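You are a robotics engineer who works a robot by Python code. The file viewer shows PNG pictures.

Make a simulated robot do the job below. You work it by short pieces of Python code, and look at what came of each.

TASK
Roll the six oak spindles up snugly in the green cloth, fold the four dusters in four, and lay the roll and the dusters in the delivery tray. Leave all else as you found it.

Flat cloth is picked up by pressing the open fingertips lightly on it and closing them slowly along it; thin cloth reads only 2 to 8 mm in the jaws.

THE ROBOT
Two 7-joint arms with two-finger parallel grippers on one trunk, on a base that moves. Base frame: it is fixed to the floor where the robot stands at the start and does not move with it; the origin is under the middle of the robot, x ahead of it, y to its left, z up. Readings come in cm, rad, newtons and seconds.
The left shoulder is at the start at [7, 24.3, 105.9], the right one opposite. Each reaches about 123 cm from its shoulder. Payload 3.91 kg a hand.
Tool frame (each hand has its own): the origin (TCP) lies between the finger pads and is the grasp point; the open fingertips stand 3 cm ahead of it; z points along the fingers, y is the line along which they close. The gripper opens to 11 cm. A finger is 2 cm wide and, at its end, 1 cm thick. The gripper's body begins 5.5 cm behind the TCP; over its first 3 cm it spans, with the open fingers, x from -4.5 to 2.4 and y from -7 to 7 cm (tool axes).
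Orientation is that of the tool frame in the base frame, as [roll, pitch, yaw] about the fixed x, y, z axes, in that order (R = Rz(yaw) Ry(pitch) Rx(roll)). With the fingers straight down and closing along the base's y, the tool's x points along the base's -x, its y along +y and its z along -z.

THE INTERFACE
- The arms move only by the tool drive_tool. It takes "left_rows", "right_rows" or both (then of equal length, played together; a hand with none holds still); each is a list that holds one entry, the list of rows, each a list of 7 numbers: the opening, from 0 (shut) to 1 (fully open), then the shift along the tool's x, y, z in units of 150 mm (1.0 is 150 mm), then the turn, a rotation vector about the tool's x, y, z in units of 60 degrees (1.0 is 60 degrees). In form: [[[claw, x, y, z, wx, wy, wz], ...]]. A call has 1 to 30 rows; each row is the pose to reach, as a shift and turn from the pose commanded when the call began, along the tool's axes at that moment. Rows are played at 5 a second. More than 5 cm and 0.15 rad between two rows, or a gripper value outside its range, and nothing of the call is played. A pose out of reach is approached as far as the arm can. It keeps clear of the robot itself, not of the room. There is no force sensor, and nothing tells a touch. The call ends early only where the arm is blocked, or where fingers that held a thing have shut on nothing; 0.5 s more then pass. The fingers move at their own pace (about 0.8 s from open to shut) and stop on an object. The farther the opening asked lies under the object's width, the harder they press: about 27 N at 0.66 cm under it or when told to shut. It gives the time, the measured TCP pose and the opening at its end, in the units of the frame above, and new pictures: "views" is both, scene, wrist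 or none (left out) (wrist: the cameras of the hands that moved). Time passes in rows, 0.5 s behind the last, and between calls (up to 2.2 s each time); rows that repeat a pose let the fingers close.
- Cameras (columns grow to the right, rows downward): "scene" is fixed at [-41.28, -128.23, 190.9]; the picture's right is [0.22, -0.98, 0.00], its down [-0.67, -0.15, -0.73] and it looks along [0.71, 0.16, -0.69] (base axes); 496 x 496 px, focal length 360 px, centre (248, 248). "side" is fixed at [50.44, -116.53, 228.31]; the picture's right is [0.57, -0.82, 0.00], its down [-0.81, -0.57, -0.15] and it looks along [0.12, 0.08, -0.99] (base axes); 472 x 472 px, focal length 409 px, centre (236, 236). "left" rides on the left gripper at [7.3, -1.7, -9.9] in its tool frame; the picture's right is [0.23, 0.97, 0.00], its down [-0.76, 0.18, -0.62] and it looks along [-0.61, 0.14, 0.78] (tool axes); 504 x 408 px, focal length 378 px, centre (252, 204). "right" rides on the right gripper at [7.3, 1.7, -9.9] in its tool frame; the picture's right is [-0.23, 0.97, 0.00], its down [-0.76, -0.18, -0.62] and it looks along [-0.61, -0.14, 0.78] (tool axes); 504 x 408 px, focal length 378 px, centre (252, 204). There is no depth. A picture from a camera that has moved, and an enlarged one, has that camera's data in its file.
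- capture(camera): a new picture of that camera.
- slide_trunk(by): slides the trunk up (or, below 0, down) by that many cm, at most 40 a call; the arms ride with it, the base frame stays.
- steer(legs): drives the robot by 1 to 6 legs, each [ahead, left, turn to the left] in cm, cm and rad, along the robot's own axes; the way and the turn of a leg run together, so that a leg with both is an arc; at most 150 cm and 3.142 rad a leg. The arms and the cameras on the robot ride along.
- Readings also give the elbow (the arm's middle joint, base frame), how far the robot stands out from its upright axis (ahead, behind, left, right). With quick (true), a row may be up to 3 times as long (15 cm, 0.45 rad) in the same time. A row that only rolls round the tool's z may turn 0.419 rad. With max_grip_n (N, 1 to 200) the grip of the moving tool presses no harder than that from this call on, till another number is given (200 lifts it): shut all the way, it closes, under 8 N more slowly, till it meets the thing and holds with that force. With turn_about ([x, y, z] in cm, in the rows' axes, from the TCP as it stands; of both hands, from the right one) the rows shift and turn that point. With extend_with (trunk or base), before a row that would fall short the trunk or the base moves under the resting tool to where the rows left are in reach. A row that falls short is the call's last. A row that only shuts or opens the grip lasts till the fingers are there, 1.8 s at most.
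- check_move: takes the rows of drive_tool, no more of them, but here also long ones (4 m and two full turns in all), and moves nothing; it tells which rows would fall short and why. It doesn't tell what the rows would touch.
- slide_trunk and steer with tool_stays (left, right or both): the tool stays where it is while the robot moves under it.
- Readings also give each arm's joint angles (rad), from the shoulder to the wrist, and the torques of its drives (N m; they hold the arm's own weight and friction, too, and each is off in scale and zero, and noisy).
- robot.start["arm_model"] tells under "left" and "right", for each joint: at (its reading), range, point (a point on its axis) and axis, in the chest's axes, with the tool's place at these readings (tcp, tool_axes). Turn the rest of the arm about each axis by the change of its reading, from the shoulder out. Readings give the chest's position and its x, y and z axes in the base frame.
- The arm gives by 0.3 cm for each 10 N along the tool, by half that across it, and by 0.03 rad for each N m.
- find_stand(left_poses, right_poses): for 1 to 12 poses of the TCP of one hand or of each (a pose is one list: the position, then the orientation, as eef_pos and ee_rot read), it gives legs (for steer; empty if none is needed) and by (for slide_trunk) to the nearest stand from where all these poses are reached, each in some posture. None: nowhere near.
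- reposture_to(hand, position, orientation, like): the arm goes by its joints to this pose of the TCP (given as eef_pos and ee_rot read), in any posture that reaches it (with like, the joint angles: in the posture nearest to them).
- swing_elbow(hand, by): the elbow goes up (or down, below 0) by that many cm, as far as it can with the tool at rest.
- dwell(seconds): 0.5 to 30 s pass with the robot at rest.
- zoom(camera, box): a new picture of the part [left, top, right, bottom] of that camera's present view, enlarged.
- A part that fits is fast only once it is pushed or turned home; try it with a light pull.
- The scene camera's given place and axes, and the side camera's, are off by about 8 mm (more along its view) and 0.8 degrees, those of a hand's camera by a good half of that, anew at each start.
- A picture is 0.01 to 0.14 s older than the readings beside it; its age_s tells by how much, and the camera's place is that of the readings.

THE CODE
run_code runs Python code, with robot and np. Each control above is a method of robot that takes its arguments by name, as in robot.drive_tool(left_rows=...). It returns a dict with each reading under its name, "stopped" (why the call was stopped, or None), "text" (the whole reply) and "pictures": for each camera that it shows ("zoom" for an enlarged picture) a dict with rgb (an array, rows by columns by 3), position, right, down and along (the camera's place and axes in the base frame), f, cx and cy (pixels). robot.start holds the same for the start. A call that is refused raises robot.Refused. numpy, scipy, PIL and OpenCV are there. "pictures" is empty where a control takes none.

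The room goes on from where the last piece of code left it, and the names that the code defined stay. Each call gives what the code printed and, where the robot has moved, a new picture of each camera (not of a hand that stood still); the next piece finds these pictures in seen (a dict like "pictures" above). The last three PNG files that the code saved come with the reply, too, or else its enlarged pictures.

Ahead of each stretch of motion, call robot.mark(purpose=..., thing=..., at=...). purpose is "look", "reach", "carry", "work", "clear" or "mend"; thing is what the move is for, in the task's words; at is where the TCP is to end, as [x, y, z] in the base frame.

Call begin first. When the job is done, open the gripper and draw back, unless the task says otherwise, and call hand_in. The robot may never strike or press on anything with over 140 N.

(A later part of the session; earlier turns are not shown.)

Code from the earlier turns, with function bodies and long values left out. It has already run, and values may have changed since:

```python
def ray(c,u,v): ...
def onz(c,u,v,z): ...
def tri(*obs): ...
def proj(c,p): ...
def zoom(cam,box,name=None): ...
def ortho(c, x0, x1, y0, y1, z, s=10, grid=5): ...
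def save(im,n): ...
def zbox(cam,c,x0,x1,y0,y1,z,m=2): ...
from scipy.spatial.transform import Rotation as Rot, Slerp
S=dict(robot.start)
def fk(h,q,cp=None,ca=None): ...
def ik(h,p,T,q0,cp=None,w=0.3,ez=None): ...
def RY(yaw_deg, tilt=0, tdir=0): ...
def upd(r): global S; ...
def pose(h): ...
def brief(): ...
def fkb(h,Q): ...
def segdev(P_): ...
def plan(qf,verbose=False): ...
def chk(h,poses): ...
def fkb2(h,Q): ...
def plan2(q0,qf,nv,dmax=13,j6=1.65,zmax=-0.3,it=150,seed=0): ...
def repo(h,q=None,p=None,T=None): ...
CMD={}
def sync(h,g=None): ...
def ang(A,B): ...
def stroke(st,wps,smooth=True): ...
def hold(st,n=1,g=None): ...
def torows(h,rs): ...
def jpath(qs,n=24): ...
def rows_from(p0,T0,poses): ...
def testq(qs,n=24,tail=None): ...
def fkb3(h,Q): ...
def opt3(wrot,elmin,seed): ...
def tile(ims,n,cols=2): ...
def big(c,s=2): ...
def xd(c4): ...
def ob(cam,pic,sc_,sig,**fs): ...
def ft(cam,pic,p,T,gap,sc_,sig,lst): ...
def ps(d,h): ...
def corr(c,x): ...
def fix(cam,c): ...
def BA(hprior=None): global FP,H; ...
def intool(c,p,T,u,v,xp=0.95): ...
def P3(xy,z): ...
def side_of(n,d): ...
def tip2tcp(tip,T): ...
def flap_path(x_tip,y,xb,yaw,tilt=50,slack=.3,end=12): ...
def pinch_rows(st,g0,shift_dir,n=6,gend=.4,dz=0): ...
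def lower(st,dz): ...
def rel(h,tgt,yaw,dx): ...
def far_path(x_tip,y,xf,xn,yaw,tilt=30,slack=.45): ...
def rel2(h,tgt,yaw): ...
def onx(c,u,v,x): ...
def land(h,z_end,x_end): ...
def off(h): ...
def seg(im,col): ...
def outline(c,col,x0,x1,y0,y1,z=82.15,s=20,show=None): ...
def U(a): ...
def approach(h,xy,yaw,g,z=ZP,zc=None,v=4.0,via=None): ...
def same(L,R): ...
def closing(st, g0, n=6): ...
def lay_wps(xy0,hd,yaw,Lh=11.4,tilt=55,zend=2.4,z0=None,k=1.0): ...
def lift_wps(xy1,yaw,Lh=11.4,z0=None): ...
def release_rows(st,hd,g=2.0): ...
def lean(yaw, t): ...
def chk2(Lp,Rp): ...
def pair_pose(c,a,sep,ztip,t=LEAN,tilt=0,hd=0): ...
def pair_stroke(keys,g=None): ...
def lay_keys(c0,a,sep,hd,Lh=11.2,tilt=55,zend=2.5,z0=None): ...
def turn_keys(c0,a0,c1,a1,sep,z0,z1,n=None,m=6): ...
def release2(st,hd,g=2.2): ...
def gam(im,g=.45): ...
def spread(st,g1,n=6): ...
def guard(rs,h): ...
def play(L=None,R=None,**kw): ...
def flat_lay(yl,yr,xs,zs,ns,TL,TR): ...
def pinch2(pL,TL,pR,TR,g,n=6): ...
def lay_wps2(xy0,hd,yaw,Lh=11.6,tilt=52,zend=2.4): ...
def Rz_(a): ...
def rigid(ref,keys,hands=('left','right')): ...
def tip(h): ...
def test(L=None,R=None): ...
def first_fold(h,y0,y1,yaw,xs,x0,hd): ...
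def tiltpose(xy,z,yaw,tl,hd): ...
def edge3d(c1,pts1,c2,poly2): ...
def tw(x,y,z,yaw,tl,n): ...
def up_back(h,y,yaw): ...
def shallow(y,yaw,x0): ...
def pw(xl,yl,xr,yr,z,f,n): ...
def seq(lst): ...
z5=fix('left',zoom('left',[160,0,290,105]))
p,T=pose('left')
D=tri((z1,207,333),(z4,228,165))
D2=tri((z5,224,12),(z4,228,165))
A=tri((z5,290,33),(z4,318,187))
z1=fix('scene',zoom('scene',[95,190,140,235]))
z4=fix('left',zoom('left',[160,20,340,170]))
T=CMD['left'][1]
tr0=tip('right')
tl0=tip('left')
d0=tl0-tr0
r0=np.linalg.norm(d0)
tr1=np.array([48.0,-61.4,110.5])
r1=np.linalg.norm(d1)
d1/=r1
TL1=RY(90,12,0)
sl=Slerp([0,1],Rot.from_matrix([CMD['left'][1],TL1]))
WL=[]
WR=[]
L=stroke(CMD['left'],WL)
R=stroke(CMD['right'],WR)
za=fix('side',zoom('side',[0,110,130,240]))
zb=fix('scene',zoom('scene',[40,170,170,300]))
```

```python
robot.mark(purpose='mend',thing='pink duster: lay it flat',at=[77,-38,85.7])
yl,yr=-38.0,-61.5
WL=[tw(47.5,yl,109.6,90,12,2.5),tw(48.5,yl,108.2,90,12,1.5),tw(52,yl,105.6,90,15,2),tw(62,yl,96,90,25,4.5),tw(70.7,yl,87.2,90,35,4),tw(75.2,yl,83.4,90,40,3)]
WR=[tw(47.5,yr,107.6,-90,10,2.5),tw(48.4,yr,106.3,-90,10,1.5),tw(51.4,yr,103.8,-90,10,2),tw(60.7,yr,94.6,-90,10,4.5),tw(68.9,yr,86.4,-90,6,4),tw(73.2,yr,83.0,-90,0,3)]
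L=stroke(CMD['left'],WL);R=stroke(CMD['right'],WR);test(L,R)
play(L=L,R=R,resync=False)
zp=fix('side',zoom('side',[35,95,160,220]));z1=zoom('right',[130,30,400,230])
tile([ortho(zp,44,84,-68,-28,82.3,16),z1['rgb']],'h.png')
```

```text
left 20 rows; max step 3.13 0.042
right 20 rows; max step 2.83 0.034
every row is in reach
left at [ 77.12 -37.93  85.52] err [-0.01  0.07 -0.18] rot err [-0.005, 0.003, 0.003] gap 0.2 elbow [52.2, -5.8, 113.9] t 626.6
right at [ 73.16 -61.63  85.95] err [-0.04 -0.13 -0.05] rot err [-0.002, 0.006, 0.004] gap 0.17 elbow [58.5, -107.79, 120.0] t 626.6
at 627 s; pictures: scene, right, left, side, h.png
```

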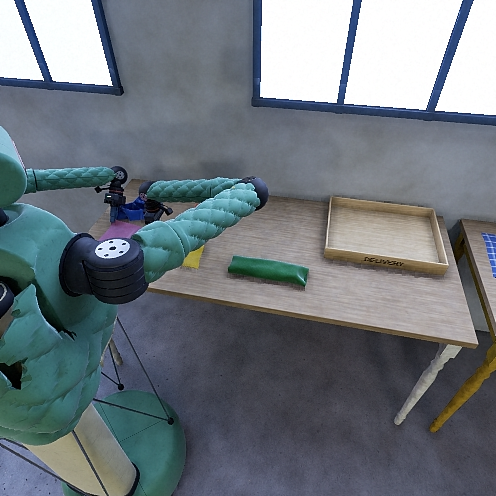

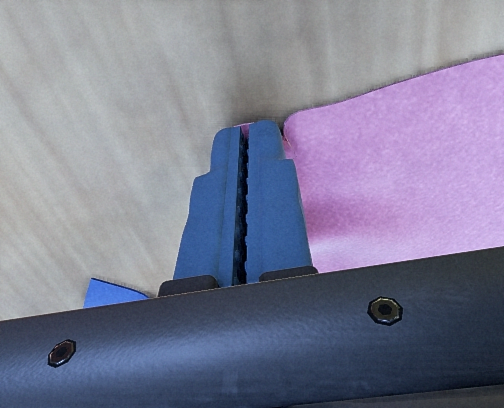

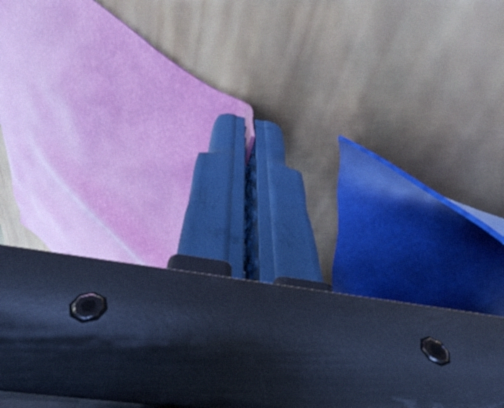

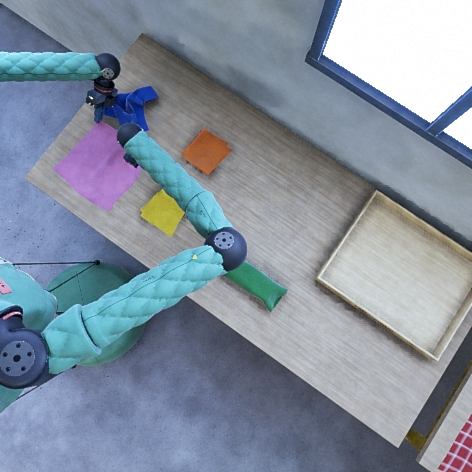

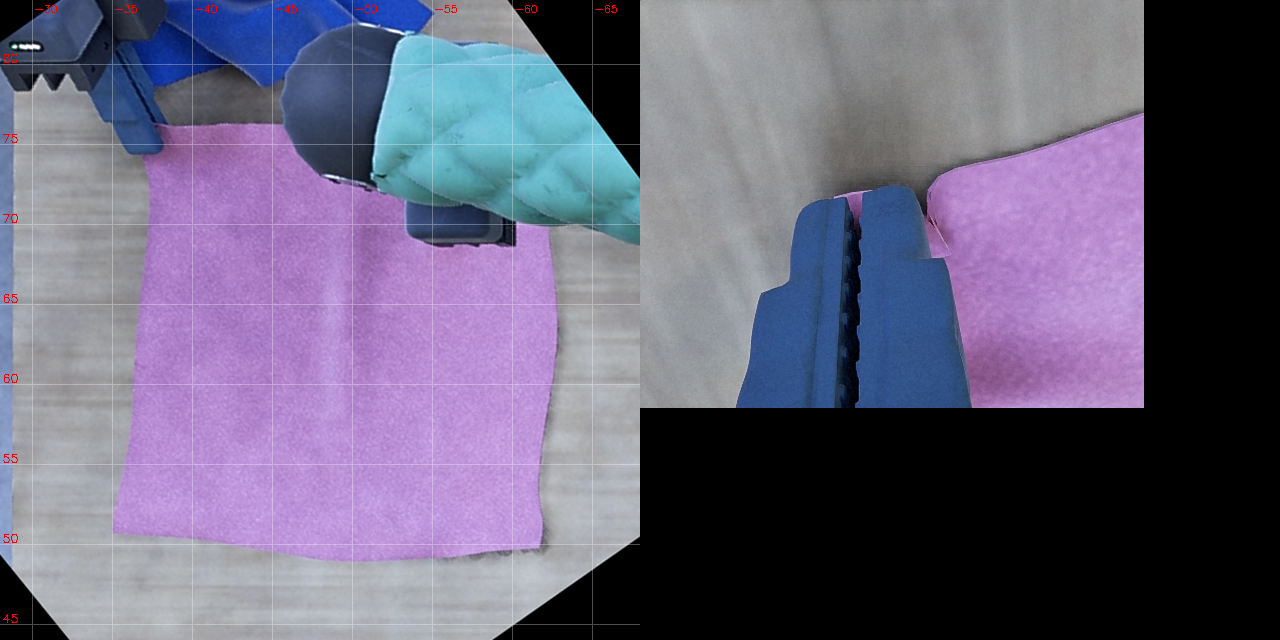

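```python
robot.mark(purpose='mend',thing='pink duster: smooth the held corner',at=[75.7,-61.6,85])
R=stroke(CMD['right'],[dict(p=[74.0,-61.5,85.6],n=2),dict(p=[74.1,-61.5,85.0],n=2)])
R+=stroke(R[-1],[dict(d=[1.75,0,0],g=3.6,n=6)],smooth=False)
L=hold(CMD['left'],len(R)-3);L+=stroke(L[-1],[dict(d=[.6,0,.1],g=1.5,n=3)],smooth=False)
play(L=L,R=R,resync=False)
robot.mark(purpose='reach',thing='pink duster',at=[63.4,-38.3,87.6])
R=stroke(CMD['right'],[dict(d=[0,0,3],n=2.5),dict(p=[64.3,-60.6,89.5],g=4.5,n=7),dict(p=[63.2,-60.6,87.6],T=RY(-90),n=2)])
L=stroke(CMD['left'],[dict(d=[1.7,0,1.7],n=2),dict(d=[-.5,0,3],n=1.5),dict(p=[64.6,-38.3,89.5],T=RY(90,3,0),g=4.5,n=6),dict(p=[63.6,-38.3,87.6],T=RY(90),n=2)])
L,R=same(L,R);test(L,R)
play(L=L,R=R,resync=False)
cl=fix('left',robot.capture(camera='left')['pictures']['left']);cr=fix('right',robot.capture(camera='right')['pictures']['right'])
zp=fix('side',zoom('side',[35,95,160,220]))
tile([ortho(zp,46,82,-66,-32,82.15,16),ortho(cl,46,82,-50,-32,82.15,16),ortho(cr,46,82,-66,-48,82.15,16)],'h.png',cols=3)
```

```text
left at [ 77.69 -37.95  85.61] err [-0.04  0.05 -0.19] rot err [-0.007, 0.005, 0.003] gap 1.51 elbow [52.4, -6.2, 113.9] t 629.6
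right at [ 75.74 -61.51  85.21] err [-0.11 -0.01  0.21] rot err [-0.002, 0.013, 0.004] gap 3.6 elbow [59.0, -106.7, 119.8] t 629.6
left 14 rows; max step 2.29 0.103
right 14 rows; max step 1.6 0.0
every row is in reach
left at [ 63.56 -38.28  87.53] err [-0.04  0.02 -0.07] rot err [-0.004, 0.011, 0.0] gap 4.49 elbow [41.9, 5.9, 117.7] t 632.9
right at [ 63.11 -60.72  87.6 ] err [-0.09 -0.12  0.  ] rot err [-0.007, -0.0, -0.0] gap 4.55 elbow [58.1, -108.9, 120.5] t 632.9
at 633 s; pictures: scene, right, left, side, h.png
```

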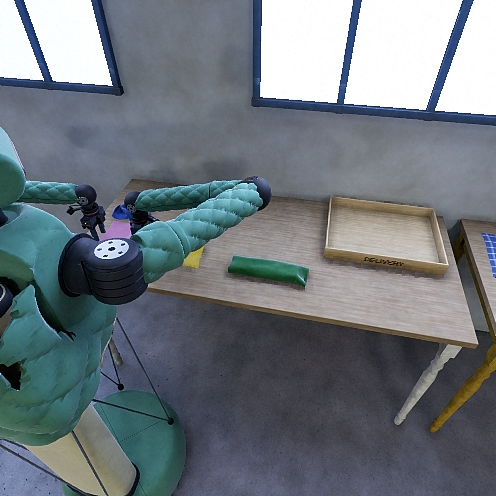

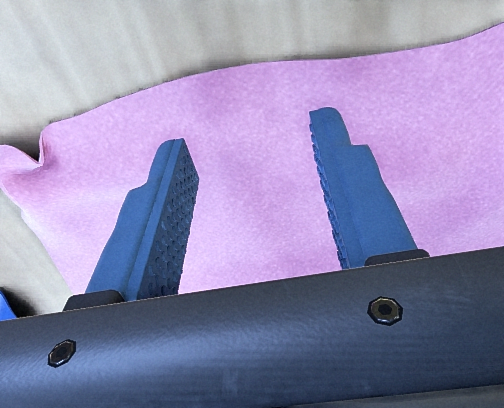

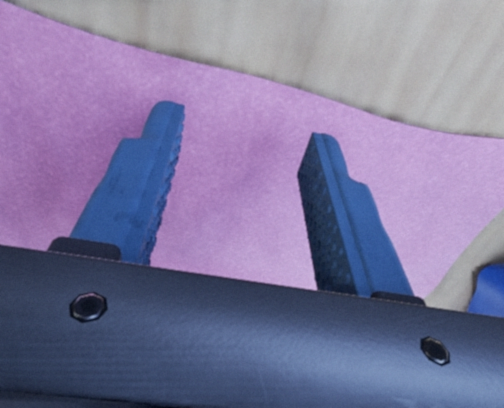

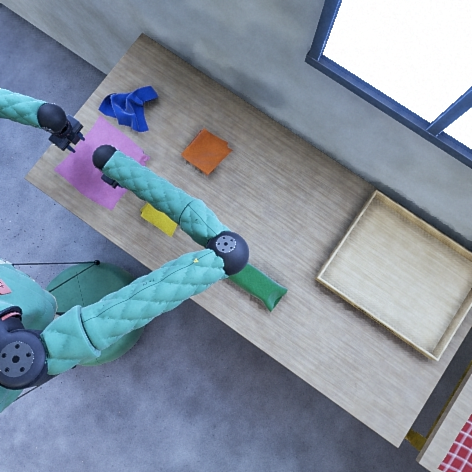

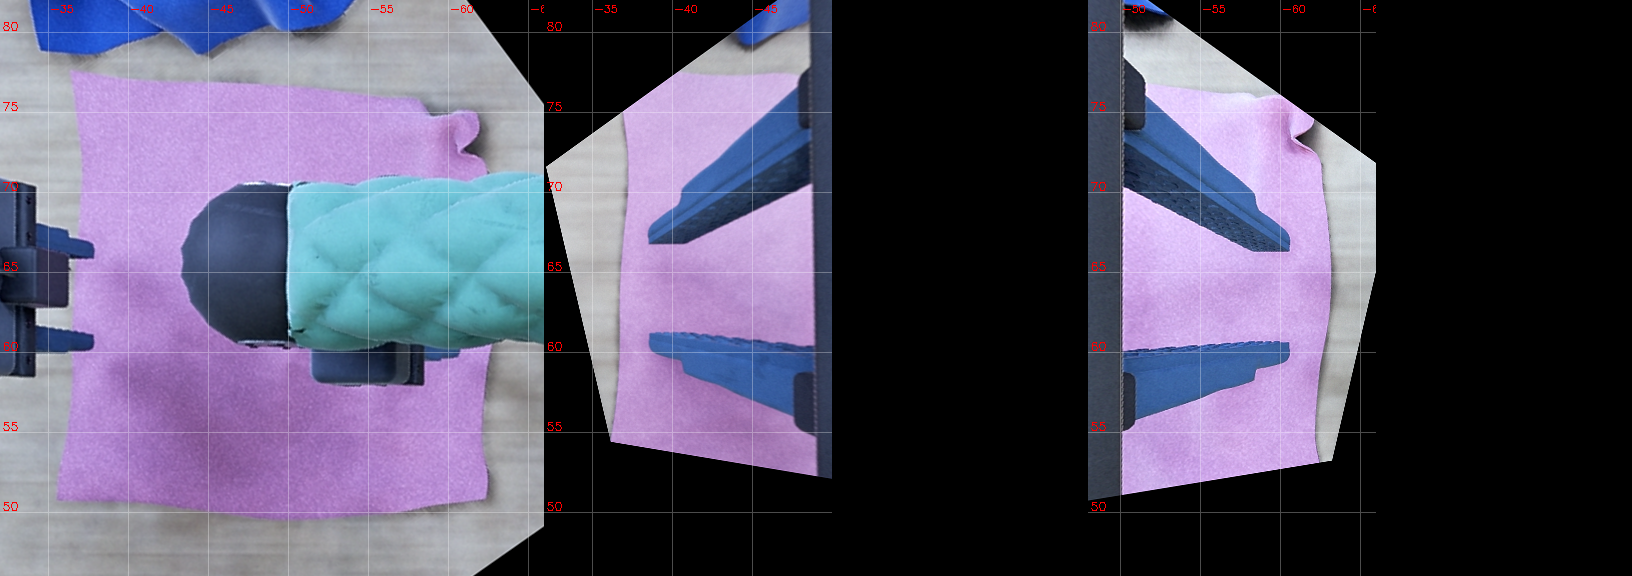

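```python
z2=fix('side',zoom('side',[130,145,160,175]));z1=zoom('right',[0,100,110,220]);z3=zoom('scene',[125,215,165,255])
tile([ortho(z2,69,80,-66,-55,82.3,42,grid=1),gam(z1['rgb'],1.3),z3['rgb']],'h.png',cols=3)
```

```text
at 633 s; pictures: h.png
```

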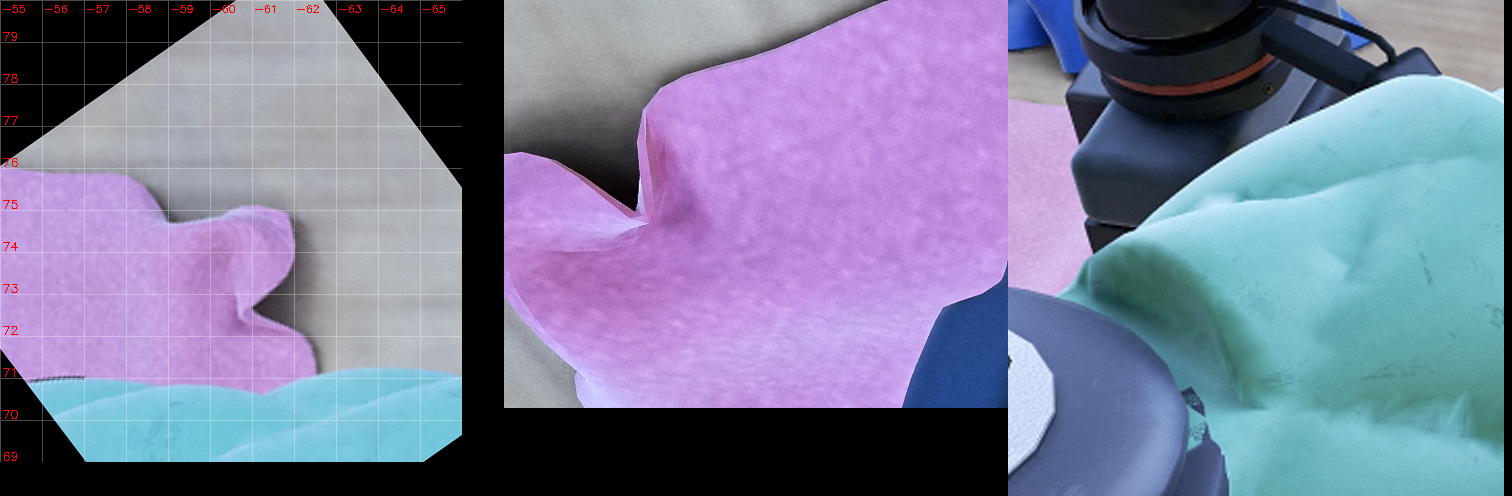

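```python
robot.mark(purpose='mend',thing='pink duster: smooth the held corner',at=[71.4,-57.8,85.4])
L=stroke(CMD['left'],[dict(p=[64.3,-38.4,86.2],n=3),dict(p=[64.3,-38.4,84.85],n=3)])
R=stroke(CMD['right'],[dict(p=[70.8,-57.6,87],T=RY(-55),g=0,n=5.5),dict(p=[71.3,-57.8,85.4],n=2)])
L,R=same(L,R);test(L,R);play(L=L,R=R,resync=False)
z1=zoom('right',[130,0,380,200],'a.png')
```

```text
left 10 rows; max step 0.52 0.0
right 10 rows; max step 1.4 0.104
every row is in reach
left at [ 64.25 -38.41  85.17] err [-0.05 -0.01  0.32] rot err [-0.003, 0.0, -0.002] gap 4.49 elbow [42.3, 5.4, 116.5] t 635.4
right at [ 71.18 -57.93  85.31] err [-0.12 -0.13 -0.09] rot err [-0.006, 0.0, -0.003] gap 0.0 elbow [60.1, -104.4, 120.8] t 635.4
at 635 s; pictures: scene, right, left, side, a.png
```

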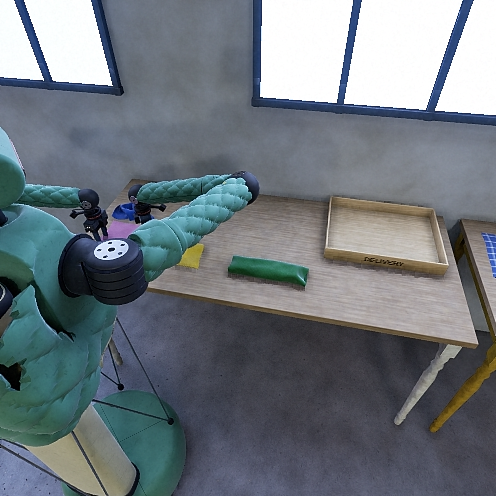

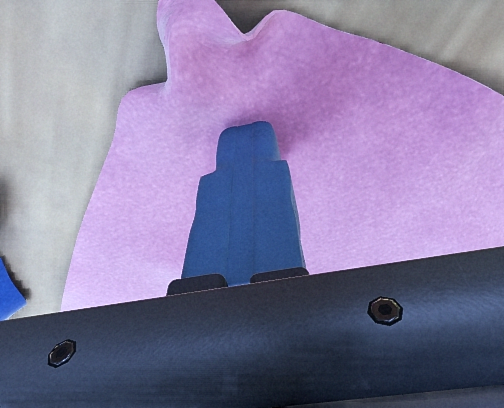

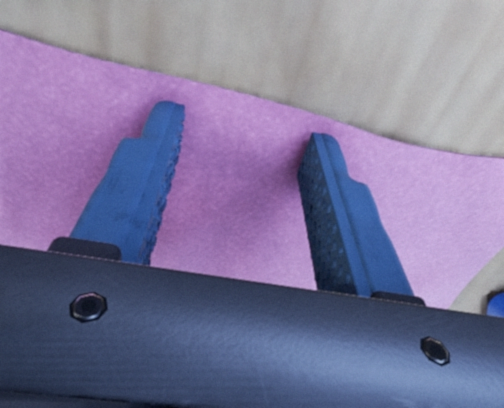

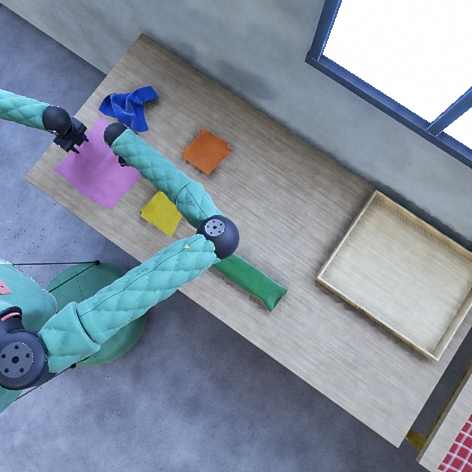

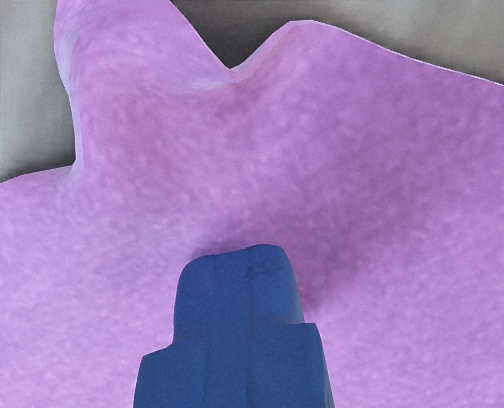

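```python
R=stroke(CMD['right'],[dict(p=[71.4,-57.9,87.0],n=1.5),dict(p=[74.5,-61.1,87.0],n=3),dict(p=[74.4,-61.0,86.2],n=1.5),dict(p=[73.6,-60.2,85.35],n=3),dict(p=[73.6,-60.2,85.05],n=1.5),dict(p=[74.7,-61.3,85.05],n=4),dict(p=[74.7,-61.3,87.5],n=2)])
R+=stroke(R[-1],[dict(p=[63.3,-61.0,87.3],T=RY(-90),g=4.5,n=6)])
test(None,R);play(R=R,resync=False)
z2=fix('side',zoom('side',[130,145,160,175]));z1=zoom('right',[0,100,110,220]);zp=fix('side',zoom('side',[35,95,160,220]))
tile([ortho(z2,69,80,-66,-55,82.3,42,grid=1),gam(z1['rgb'],1.3),ortho(zp,46,82,-66,-32,82.15,16)],'h.png',cols=3)
```

```text
right 27 rows; max step 1.9 0.102
every row is in reach
right at [ 63.25 -61.08  87.25] err [-0.05 -0.08 -0.05] rot err [-0.007, 0.0, -0.002] gap 4.49 elbow [58.0, -109.0, 120.6] t 641.2
at 641 s; pictures: scene, right, side, h.png
```

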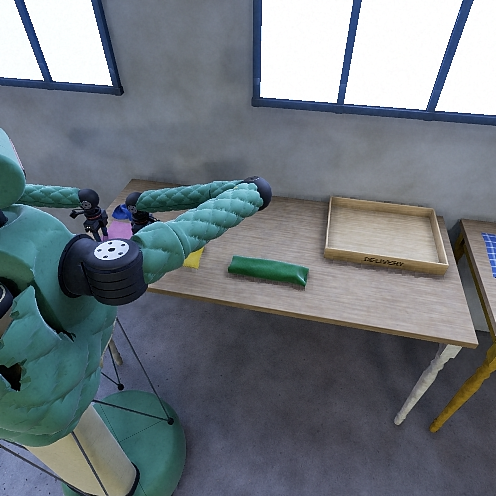

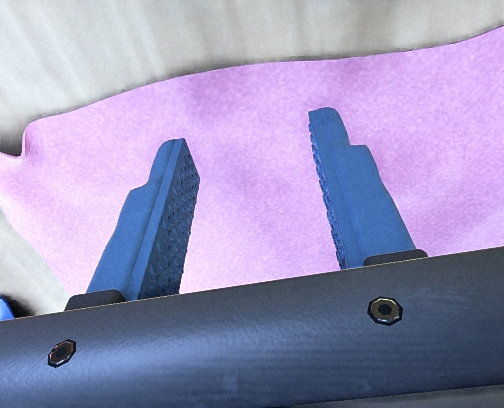

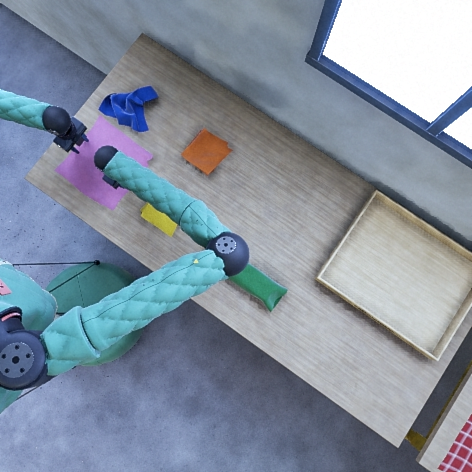

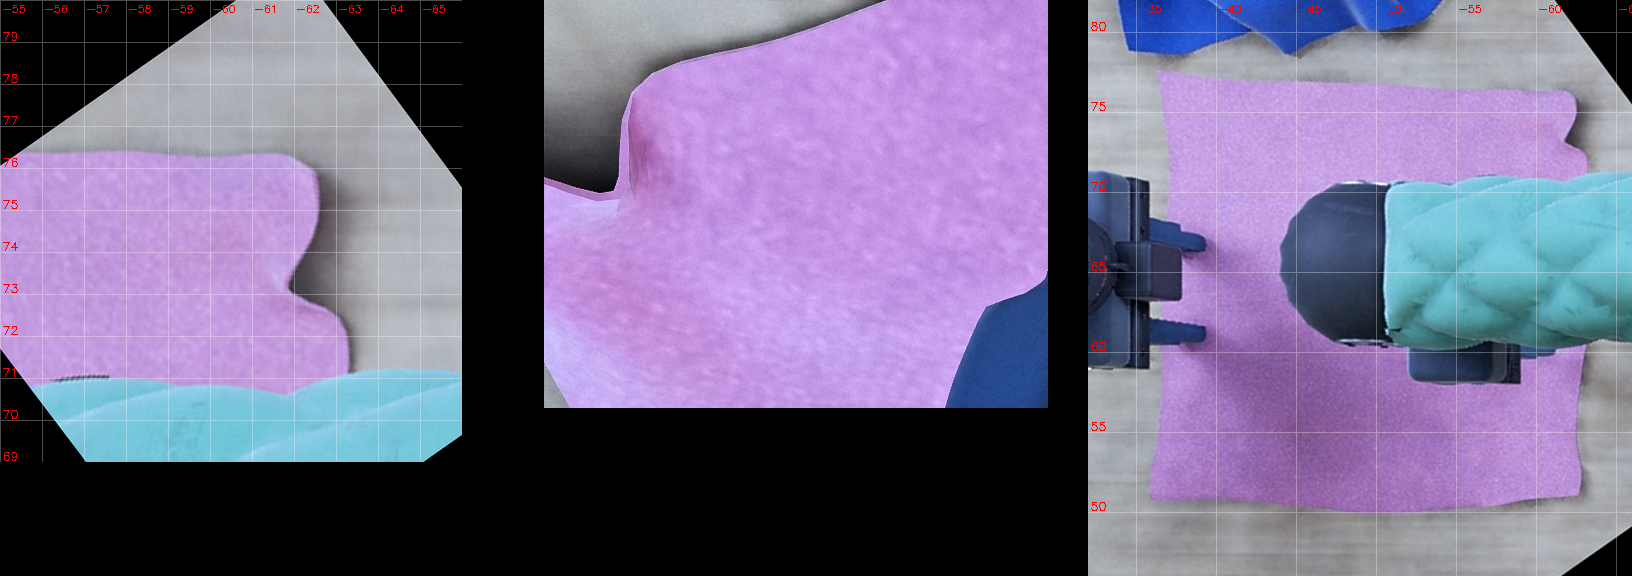

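```python
robot.mark(purpose='work',thing='pink duster: first fold',at=[64.15,-61.6,84.85])
pinch2([64.35,-38.4,84.85],RY(90),[64.2,-61.55,84.85],RY(-90),4.5,n=7)
zp=fix('side',zoom('side',[35,95,160,220]));z1=zoom('right',[120,30,380,230]);z2=zoom('left',[120,30,380,230])
tile([ortho(zp,46,82,-68,-32,82.15,15),z2['rgb'],z1['rgb']],'h.png',cols=3)
```

```text
left at [ 64.34 -38.41  85.17] err [-0.01 -0.01  0.32] rot err [-0.003, 0.006, -0.002] gap 0.26 elbow [42.3, 5.3, 116.4] t 650.3
right at [ 64.17 -61.64  85.14] err [-0.03 -0.09  0.29] rot err [0.0, -0.002, 0.005] gap 0.64 elbow [57.7, -109.3, 119.3] t 650.3
at 650 s; pictures: scene, right, left, side, h.png
```

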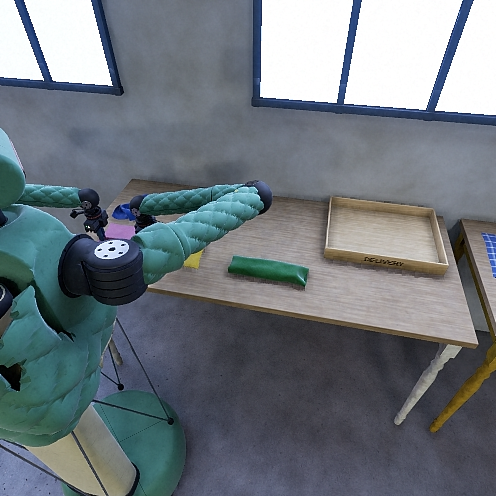

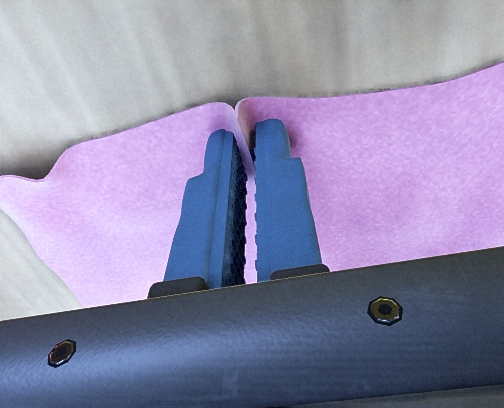

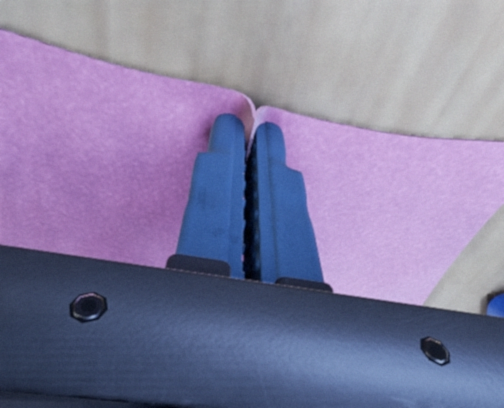

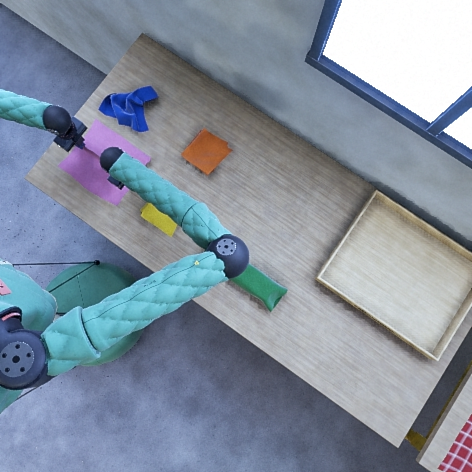

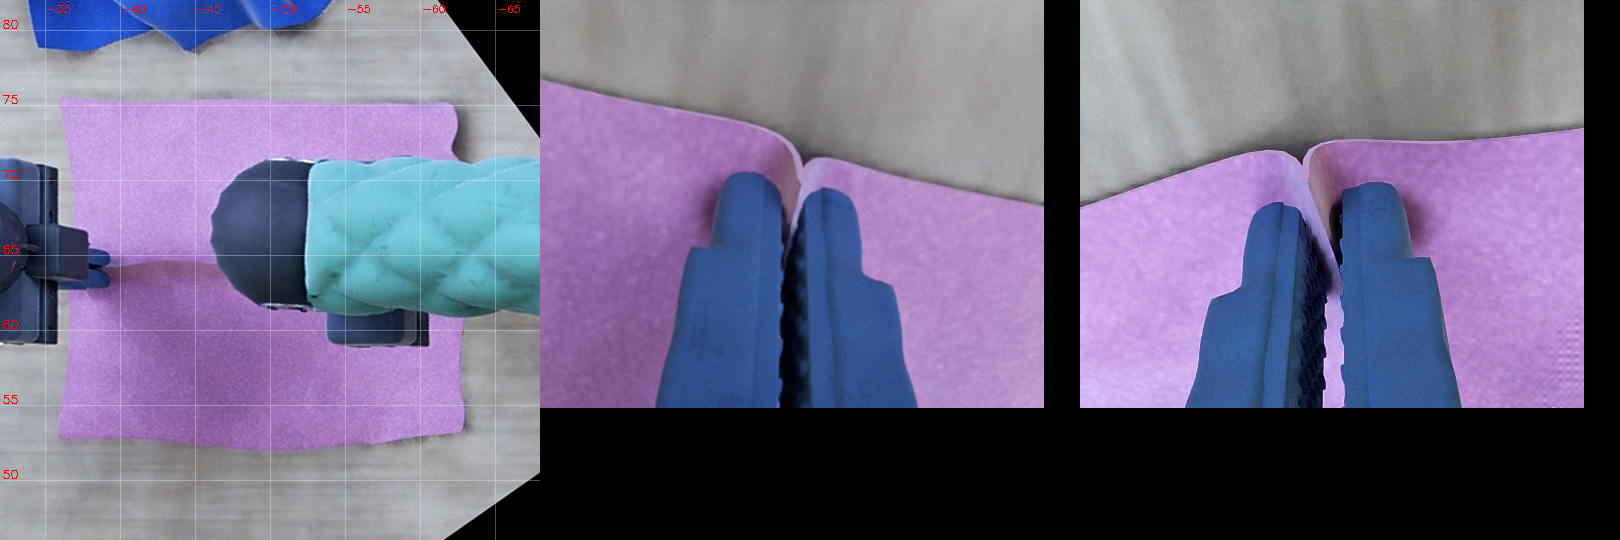

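```python
robot.mark(purpose='work',thing='pink duster: first fold',at=[67.4,-38.4,86.3])
L=up_back('left',-38.4,90);R=up_back('right',-61.6,-90);L,R=same(L,R)
L+=hold(L[-1],1);R+=hold(R[-1],1)
test(L,R);play(L=L,R=R,resync=False)
assert min(S['left_finger_gap'],S['right_finger_gap'])>.1
L=stroke(CMD['left'],shallow(-38.4,90,46.5));R=stroke(CMD['right'],shallow(-61.6,-90,46.5));test(L,R)
play(L=L,R=R,resync=False)
zp=fix('side',zoom('side',[45,115,145,215]));z1=zoom('right',[160,0,380,200]);z2=zoom('left',[110,0,330,200])
tile([gam(z2['rgb'],.9),gam(z1['rgb'],.9),ortho(zp,46,74,-67,-31,82.5,16)],'h.png',cols=3)
```

```text
left 21 rows; max step 2.22 0.028
right 21 rows; max step 2.21 0.028
every row is in reach
left at [ 47.03 -38.36  98.65] err [ 0.01  0.04 -0.  ] rot err [-0.004, 0.005, 0.0] gap 0.26 elbow [37.2, 9.8, 121.8] t 654.7
right at [ 47.05 -61.65  98.64] err [ 0.03 -0.05 -0.01] rot err [-0.005, 0.003, 0.002] gap 0.26 elbow [57.6, -110.6, 125.1] t 654.7
left 14 rows; max step 2.35 0.093
right 14 rows; max step 2.35 0.093
every row is in reach
left at [ 67.32 -38.39  86.09] err [-0.04  0.01 -0.16] rot err [-0.0, 0.003, 0.005] gap 0.26 elbow [49.7, -2.7, 113.8] t 658.8
right at [ 67.28 -61.7   86.16] err [-0.08 -0.1  -0.09] rot err [0.002, 0.003, -0.0] gap 0.26 elbow [58.7, -104.1, 113.4] t 658.8
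at 661 s; pictures: scene, right, left, side, h.png
```

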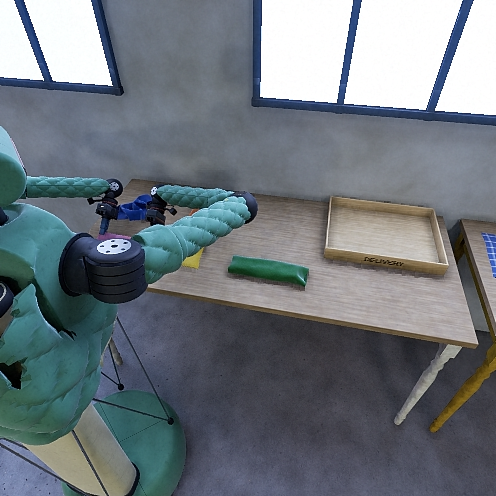

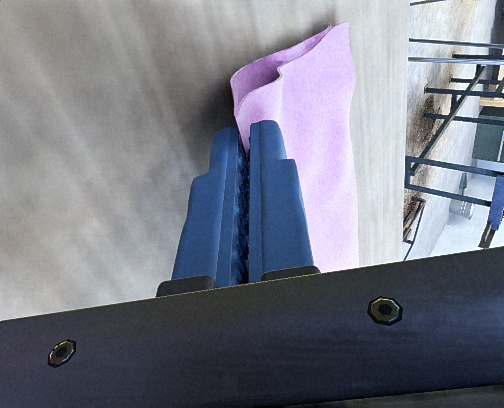

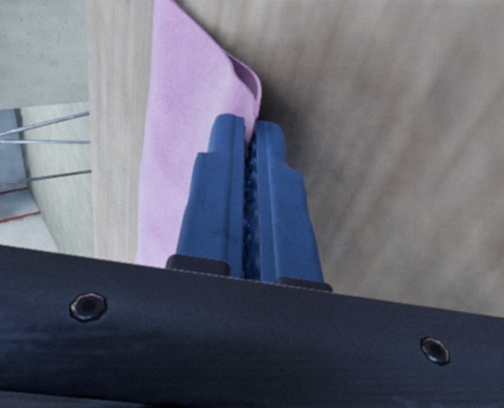

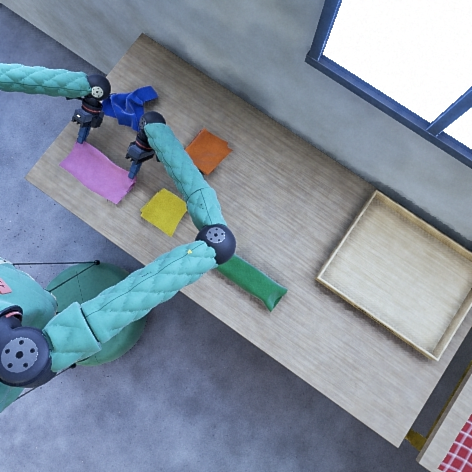

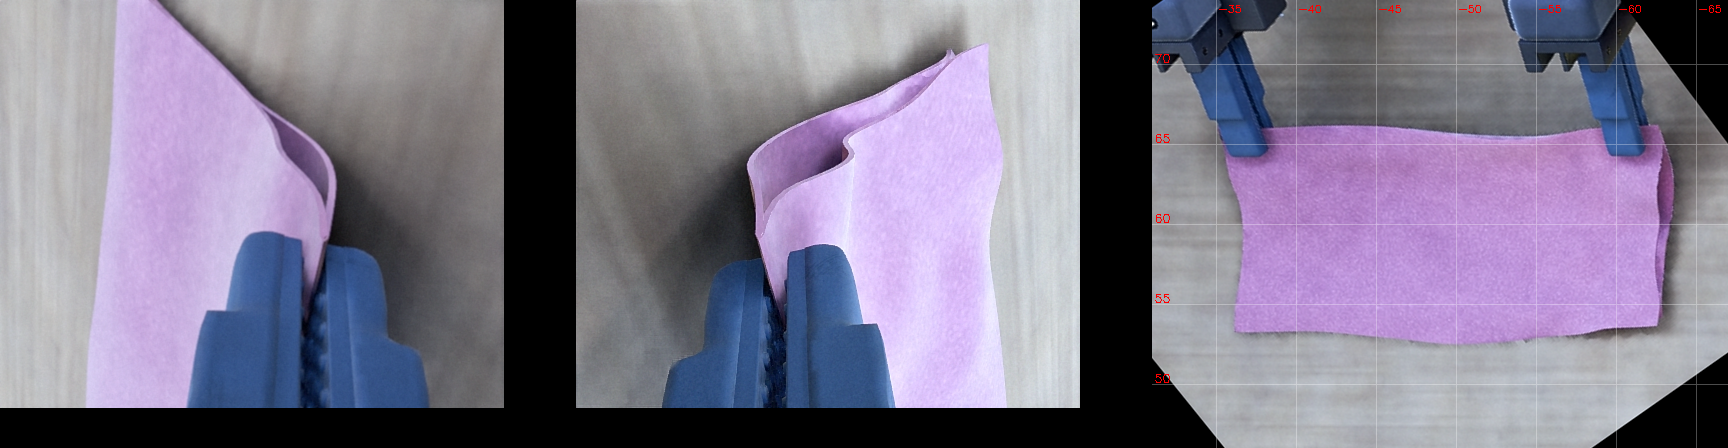

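```python
robot.mark(purpose='reach',thing='pink duster, second fold line',at=[54.6,-49.5,87.5])
u=np.array([1,0,0.])
aL=stroke(CMD['left'],[dict(d=.9*u,g=2.2,n=3)],smooth=False);aR=stroke(CMD['right'],[dict(d=.9*u,g=2.2,n=3)],smooth=False)
(pL,TL),(pR,TR)=pair_pose([59.9,-49.5],180,9.9,84.6)
L=aL+stroke(aL[-1],[dict(d=2.6*u+[0,0,1.4],n=2.4),dict(d=[-.5,0,4],n=2),dict(p=pL+[-1.5,3,3.5],T=RY(165,8,180),g=4.6,n=11),dict(p=pL,T=TL,n=3)])
R=aR+stroke(aR[-1],[dict(d=2.6*u+[0,0,1.4],n=2.4),dict(d=[0,0,4],n=2),dict(p=pR+[2,-3,3.5],T=RY(-15,10,0),g=4.6,n=11),dict(p=pR,T=TR,n=3)])
L,R=same(L,R);test(L,R)
play(L=L,R=R,resync=False)
cl=fix('left',robot.capture(camera='left')['pictures']['left']);cr=fix('right',robot.capture(camera='right')['pictures']['right'])
tile([ortho(cl,49,61,-64,-34,82.35,30),ortho(cr,60,72,-64,-34,82.7,30)],'o.png',cols=1)
```

```text
left 24 rows; max step 1.69 0.143
right 24 rows; max step 1.62 0.13
every row is in reach
left at [ 54.52 -49.5   87.54] err [-0.01  0.   -0.03] rot err [-0.004, 0.006, 0.003] gap 4.44 elbow [49.0, -0.7, 117.4] t 667.5
right at [ 65.24 -49.6   87.51] err [-0.03 -0.1  -0.06] rot err [-0.002, 0.003, -0.002] gap 4.67 elbow [61.0, -98.8, 115.5] t 667.5
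at 668 s; pictures: scene, right, left, side, o.png
```

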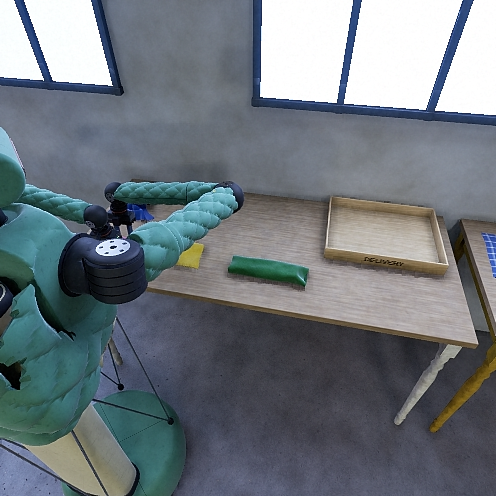

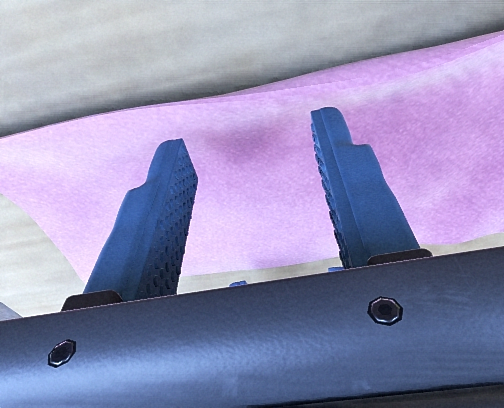

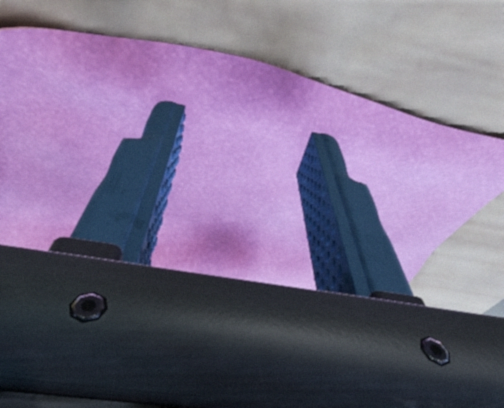

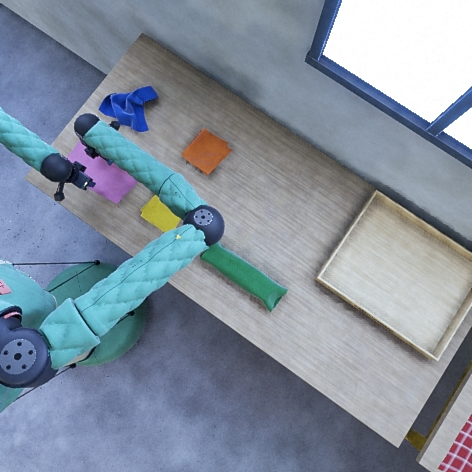

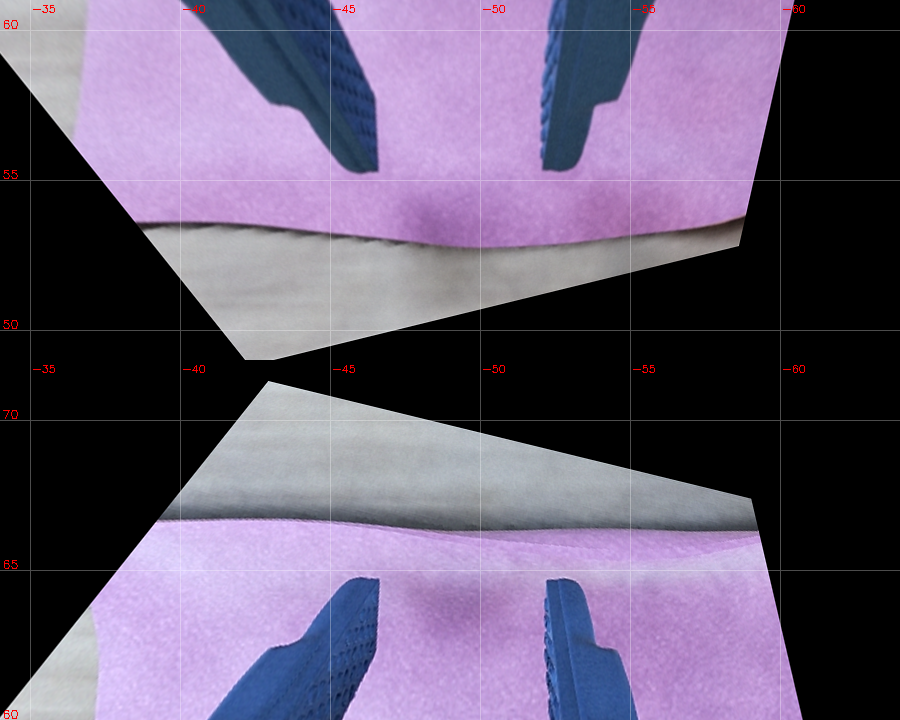

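```python
robot.mark(purpose='work',thing='pink duster: second fold',at=[55.1,-49.7,85])
TL=lean(180,4);TR=lean(0,12)
pL=tip2tcp([55.3,-49.7,82.0],TL);pR=tip2tcp([65.1,-49.6,82.15],TR)
pinch2(pL,TL,pR,TR,4.6,n=7)
z1=zoom('right',[120,30,380,230]);z2=zoom('left',[120,30,380,230]);zp=fix('side',zoom('side',[55,125,145,215]))
tile([gam(z2['rgb'],.9),gam(z1['rgb'],.9),ortho(zp,48,72,-66,-33,82.5,16)],'h.png',cols=3)
```

```text
left at [ 55.13 -49.71  85.29] err [ 0.04 -0.01  0.3 ] rot err [-0.006, 0.005, 0.006] gap 0.26 elbow [49.1, -1.2, 116.2] t 675.4
right at [ 65.65 -49.62  85.29] err [-0.07 -0.02  0.21] rot err [-0.004, -0.0, -0.004] gap 0.67 elbow [60.7, -98.3, 113.71] t 675.4
at 675 s; pictures: scene, right, left, side, h.png
```

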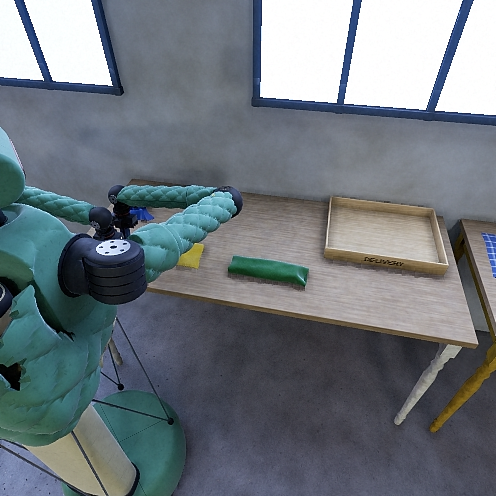

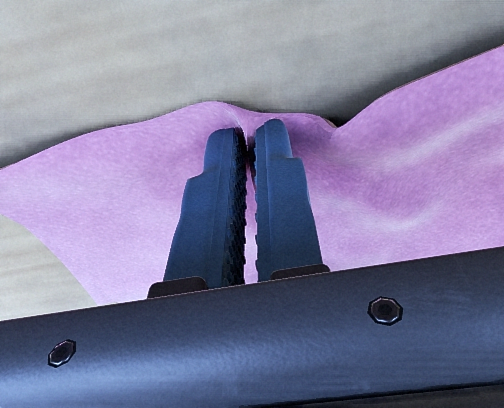

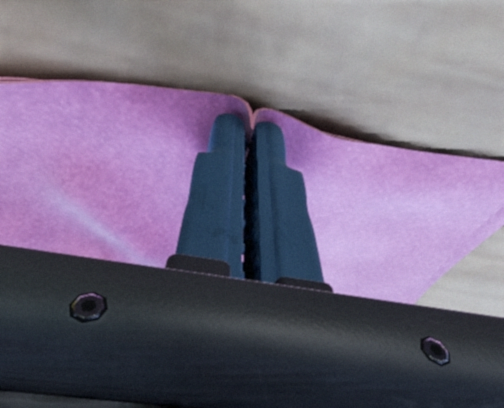

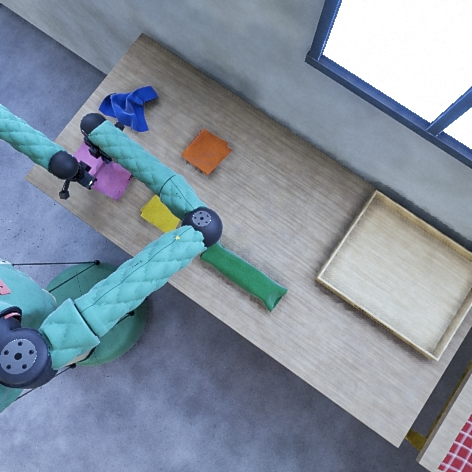

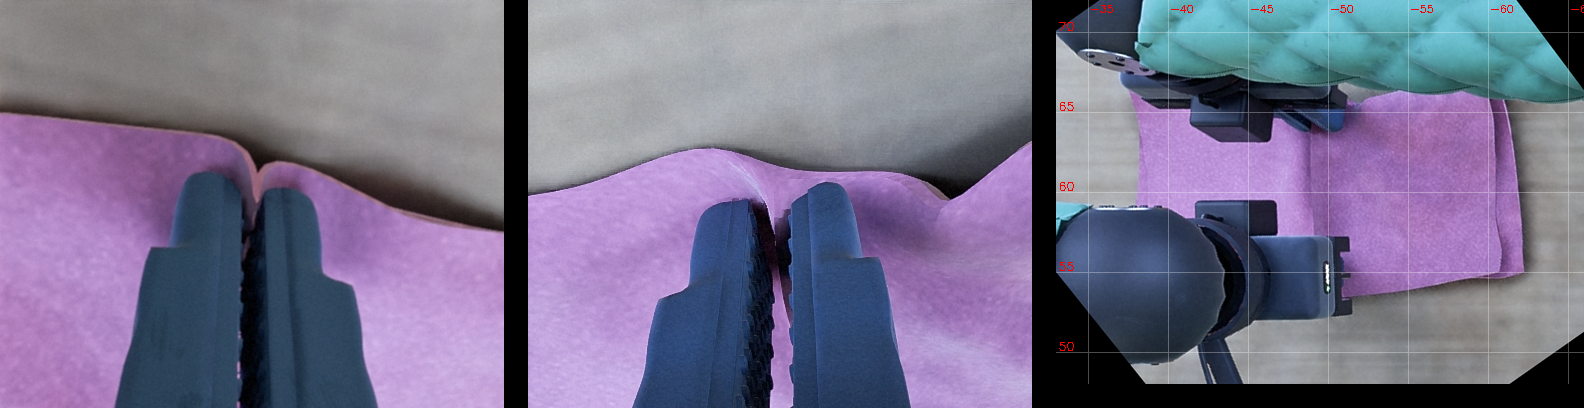

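```python
robot.mark(purpose='mend',thing='pink duster: pinch again so that both layers come',at=[66.5,-49.6,87])
def spread(st,g1,n=6,dz=.03): return [(st[0]+[0,0,dz*i/n],st[1],.5+(g1-.5)*i/n) for i in range(1,n+1)]
L=spread(CMD['left'],4.8);R=spread(CMD['right'],4.8)
TR=lean(0,7)
L+=stroke(L[-1],[dict(d=[0,0,1.6],n=1.6),dict(d=[-.6,0,1.8],g=6,n=2)]);R+=stroke(R[-1],[dict(d=[0,0,1.6],n=1.6),dict(p=tip2tcp([66.2,-49.6,84.2],TR),T=TR,n=2)])
test(L,R);play(L=L,R=R,resync=False)
cl=fix('left',robot.capture(camera='left')['pictures']['left']);cr=fix('right',robot.capture(camera='right')['pictures']['right'])
tile([ortho(cl,49,61,-64,-34,82.35,30),ortho(cr,60,72,-64,-34,82.5,30,grid=1)],'o.png',cols=1)
zoom('side',[55,125,145,215],'a.png');
```

```text
left 12 rows; max step 0.87 0.0
right 12 rows; max step 0.66 0.032
every row is in reach
left at [ 54.45 -49.67  88.41] err [-0.04  0.03 -0.01] rot err [-0.004, 0.005, 0.003] gap 6.0 elbow [49.3, -0.8, 117.9] t 679.4
right at [ 66.51 -49.74  87.05] err [-0.06 -0.14 -0.13] rot err [-0.004, 0.002, 0.0] gap 4.78 elbow [61.1, -98.7, 115.6] t 679.4
at 679 s; pictures: scene, right, left, side, o.png, a.png
```

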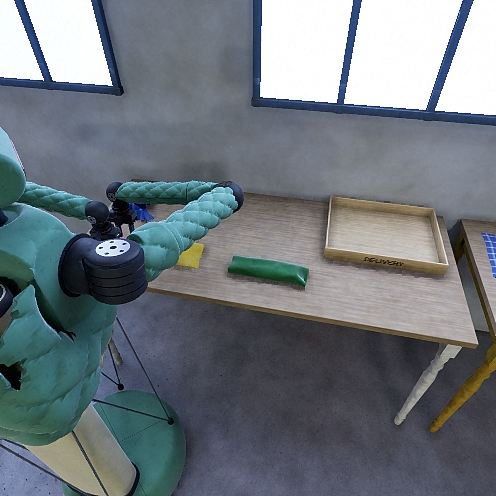

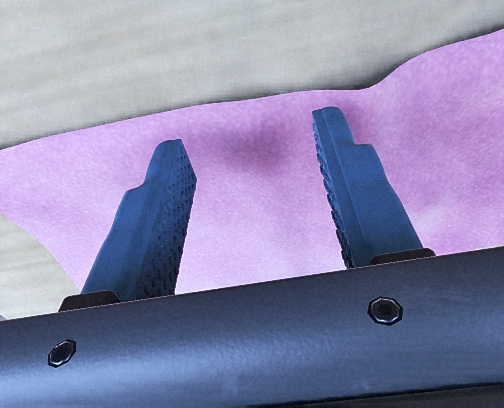

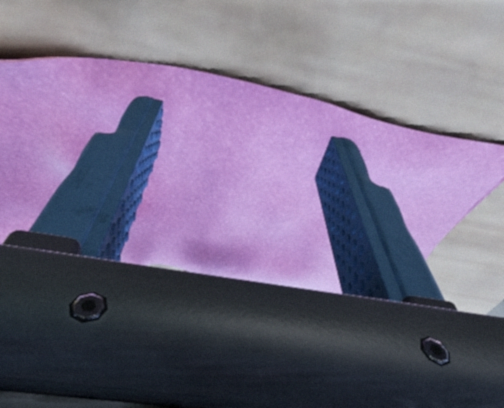

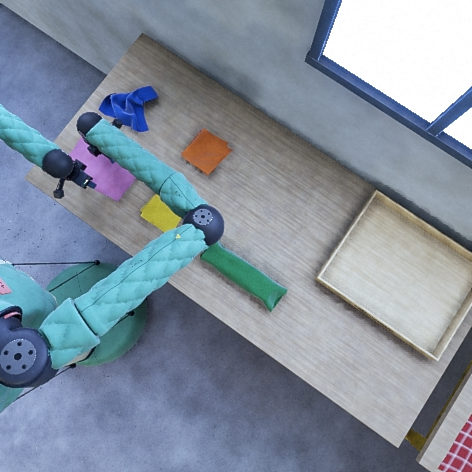

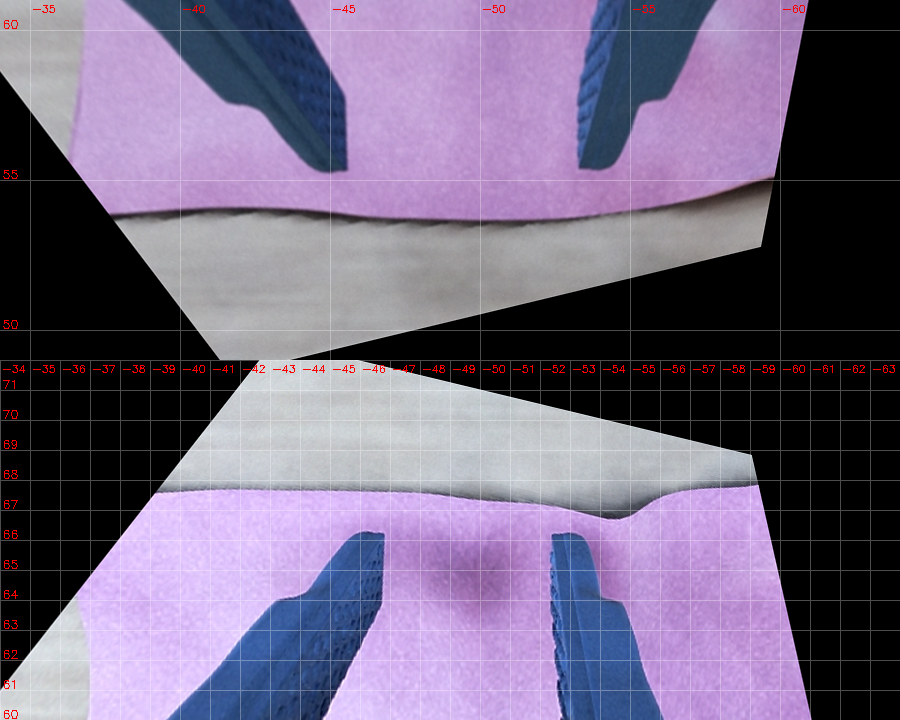

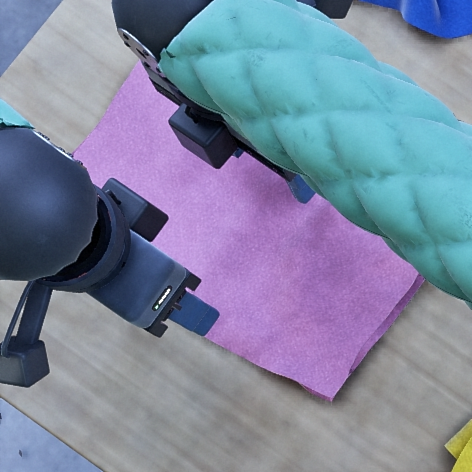

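```python
robot.mark(purpose='work',thing='pink duster: second fold',at=[67.3,-49.55,85.05])
TR=lean(-3,7);pR=tip2tcp([66.9,-49.55,82.08],TR)
R=stroke(CMD['right'],[dict(p=pR+[0,0,.9],T=TR,v=1),dict(p=pR,v=.6)]);R+=[(pR,TR,4.8*(1-i/7)) for i in range(1,8)]
play(R=R,resync=False)
z1=zoom('right',[120,30,380,230]);z2=zoom('left',[120,30,380,230]);zp=fix('side',zoom('side',[55,125,145,215]))
tile([gam(z2['rgb'],.9),gam(z1['rgb'],.9),ortho(zp,48,72,-66,-33,82.5,16)],'h.png',cols=3)
```

```text
right at [ 67.23 -49.66  85.13] err [-0.04 -0.09  0.07] rot err [-0.005, 0.005, 0.002] gap 0.29 elbow [60.8, -98.4, 114.3] t 683.6
at 684 s; pictures: scene, right, side, h.png
```

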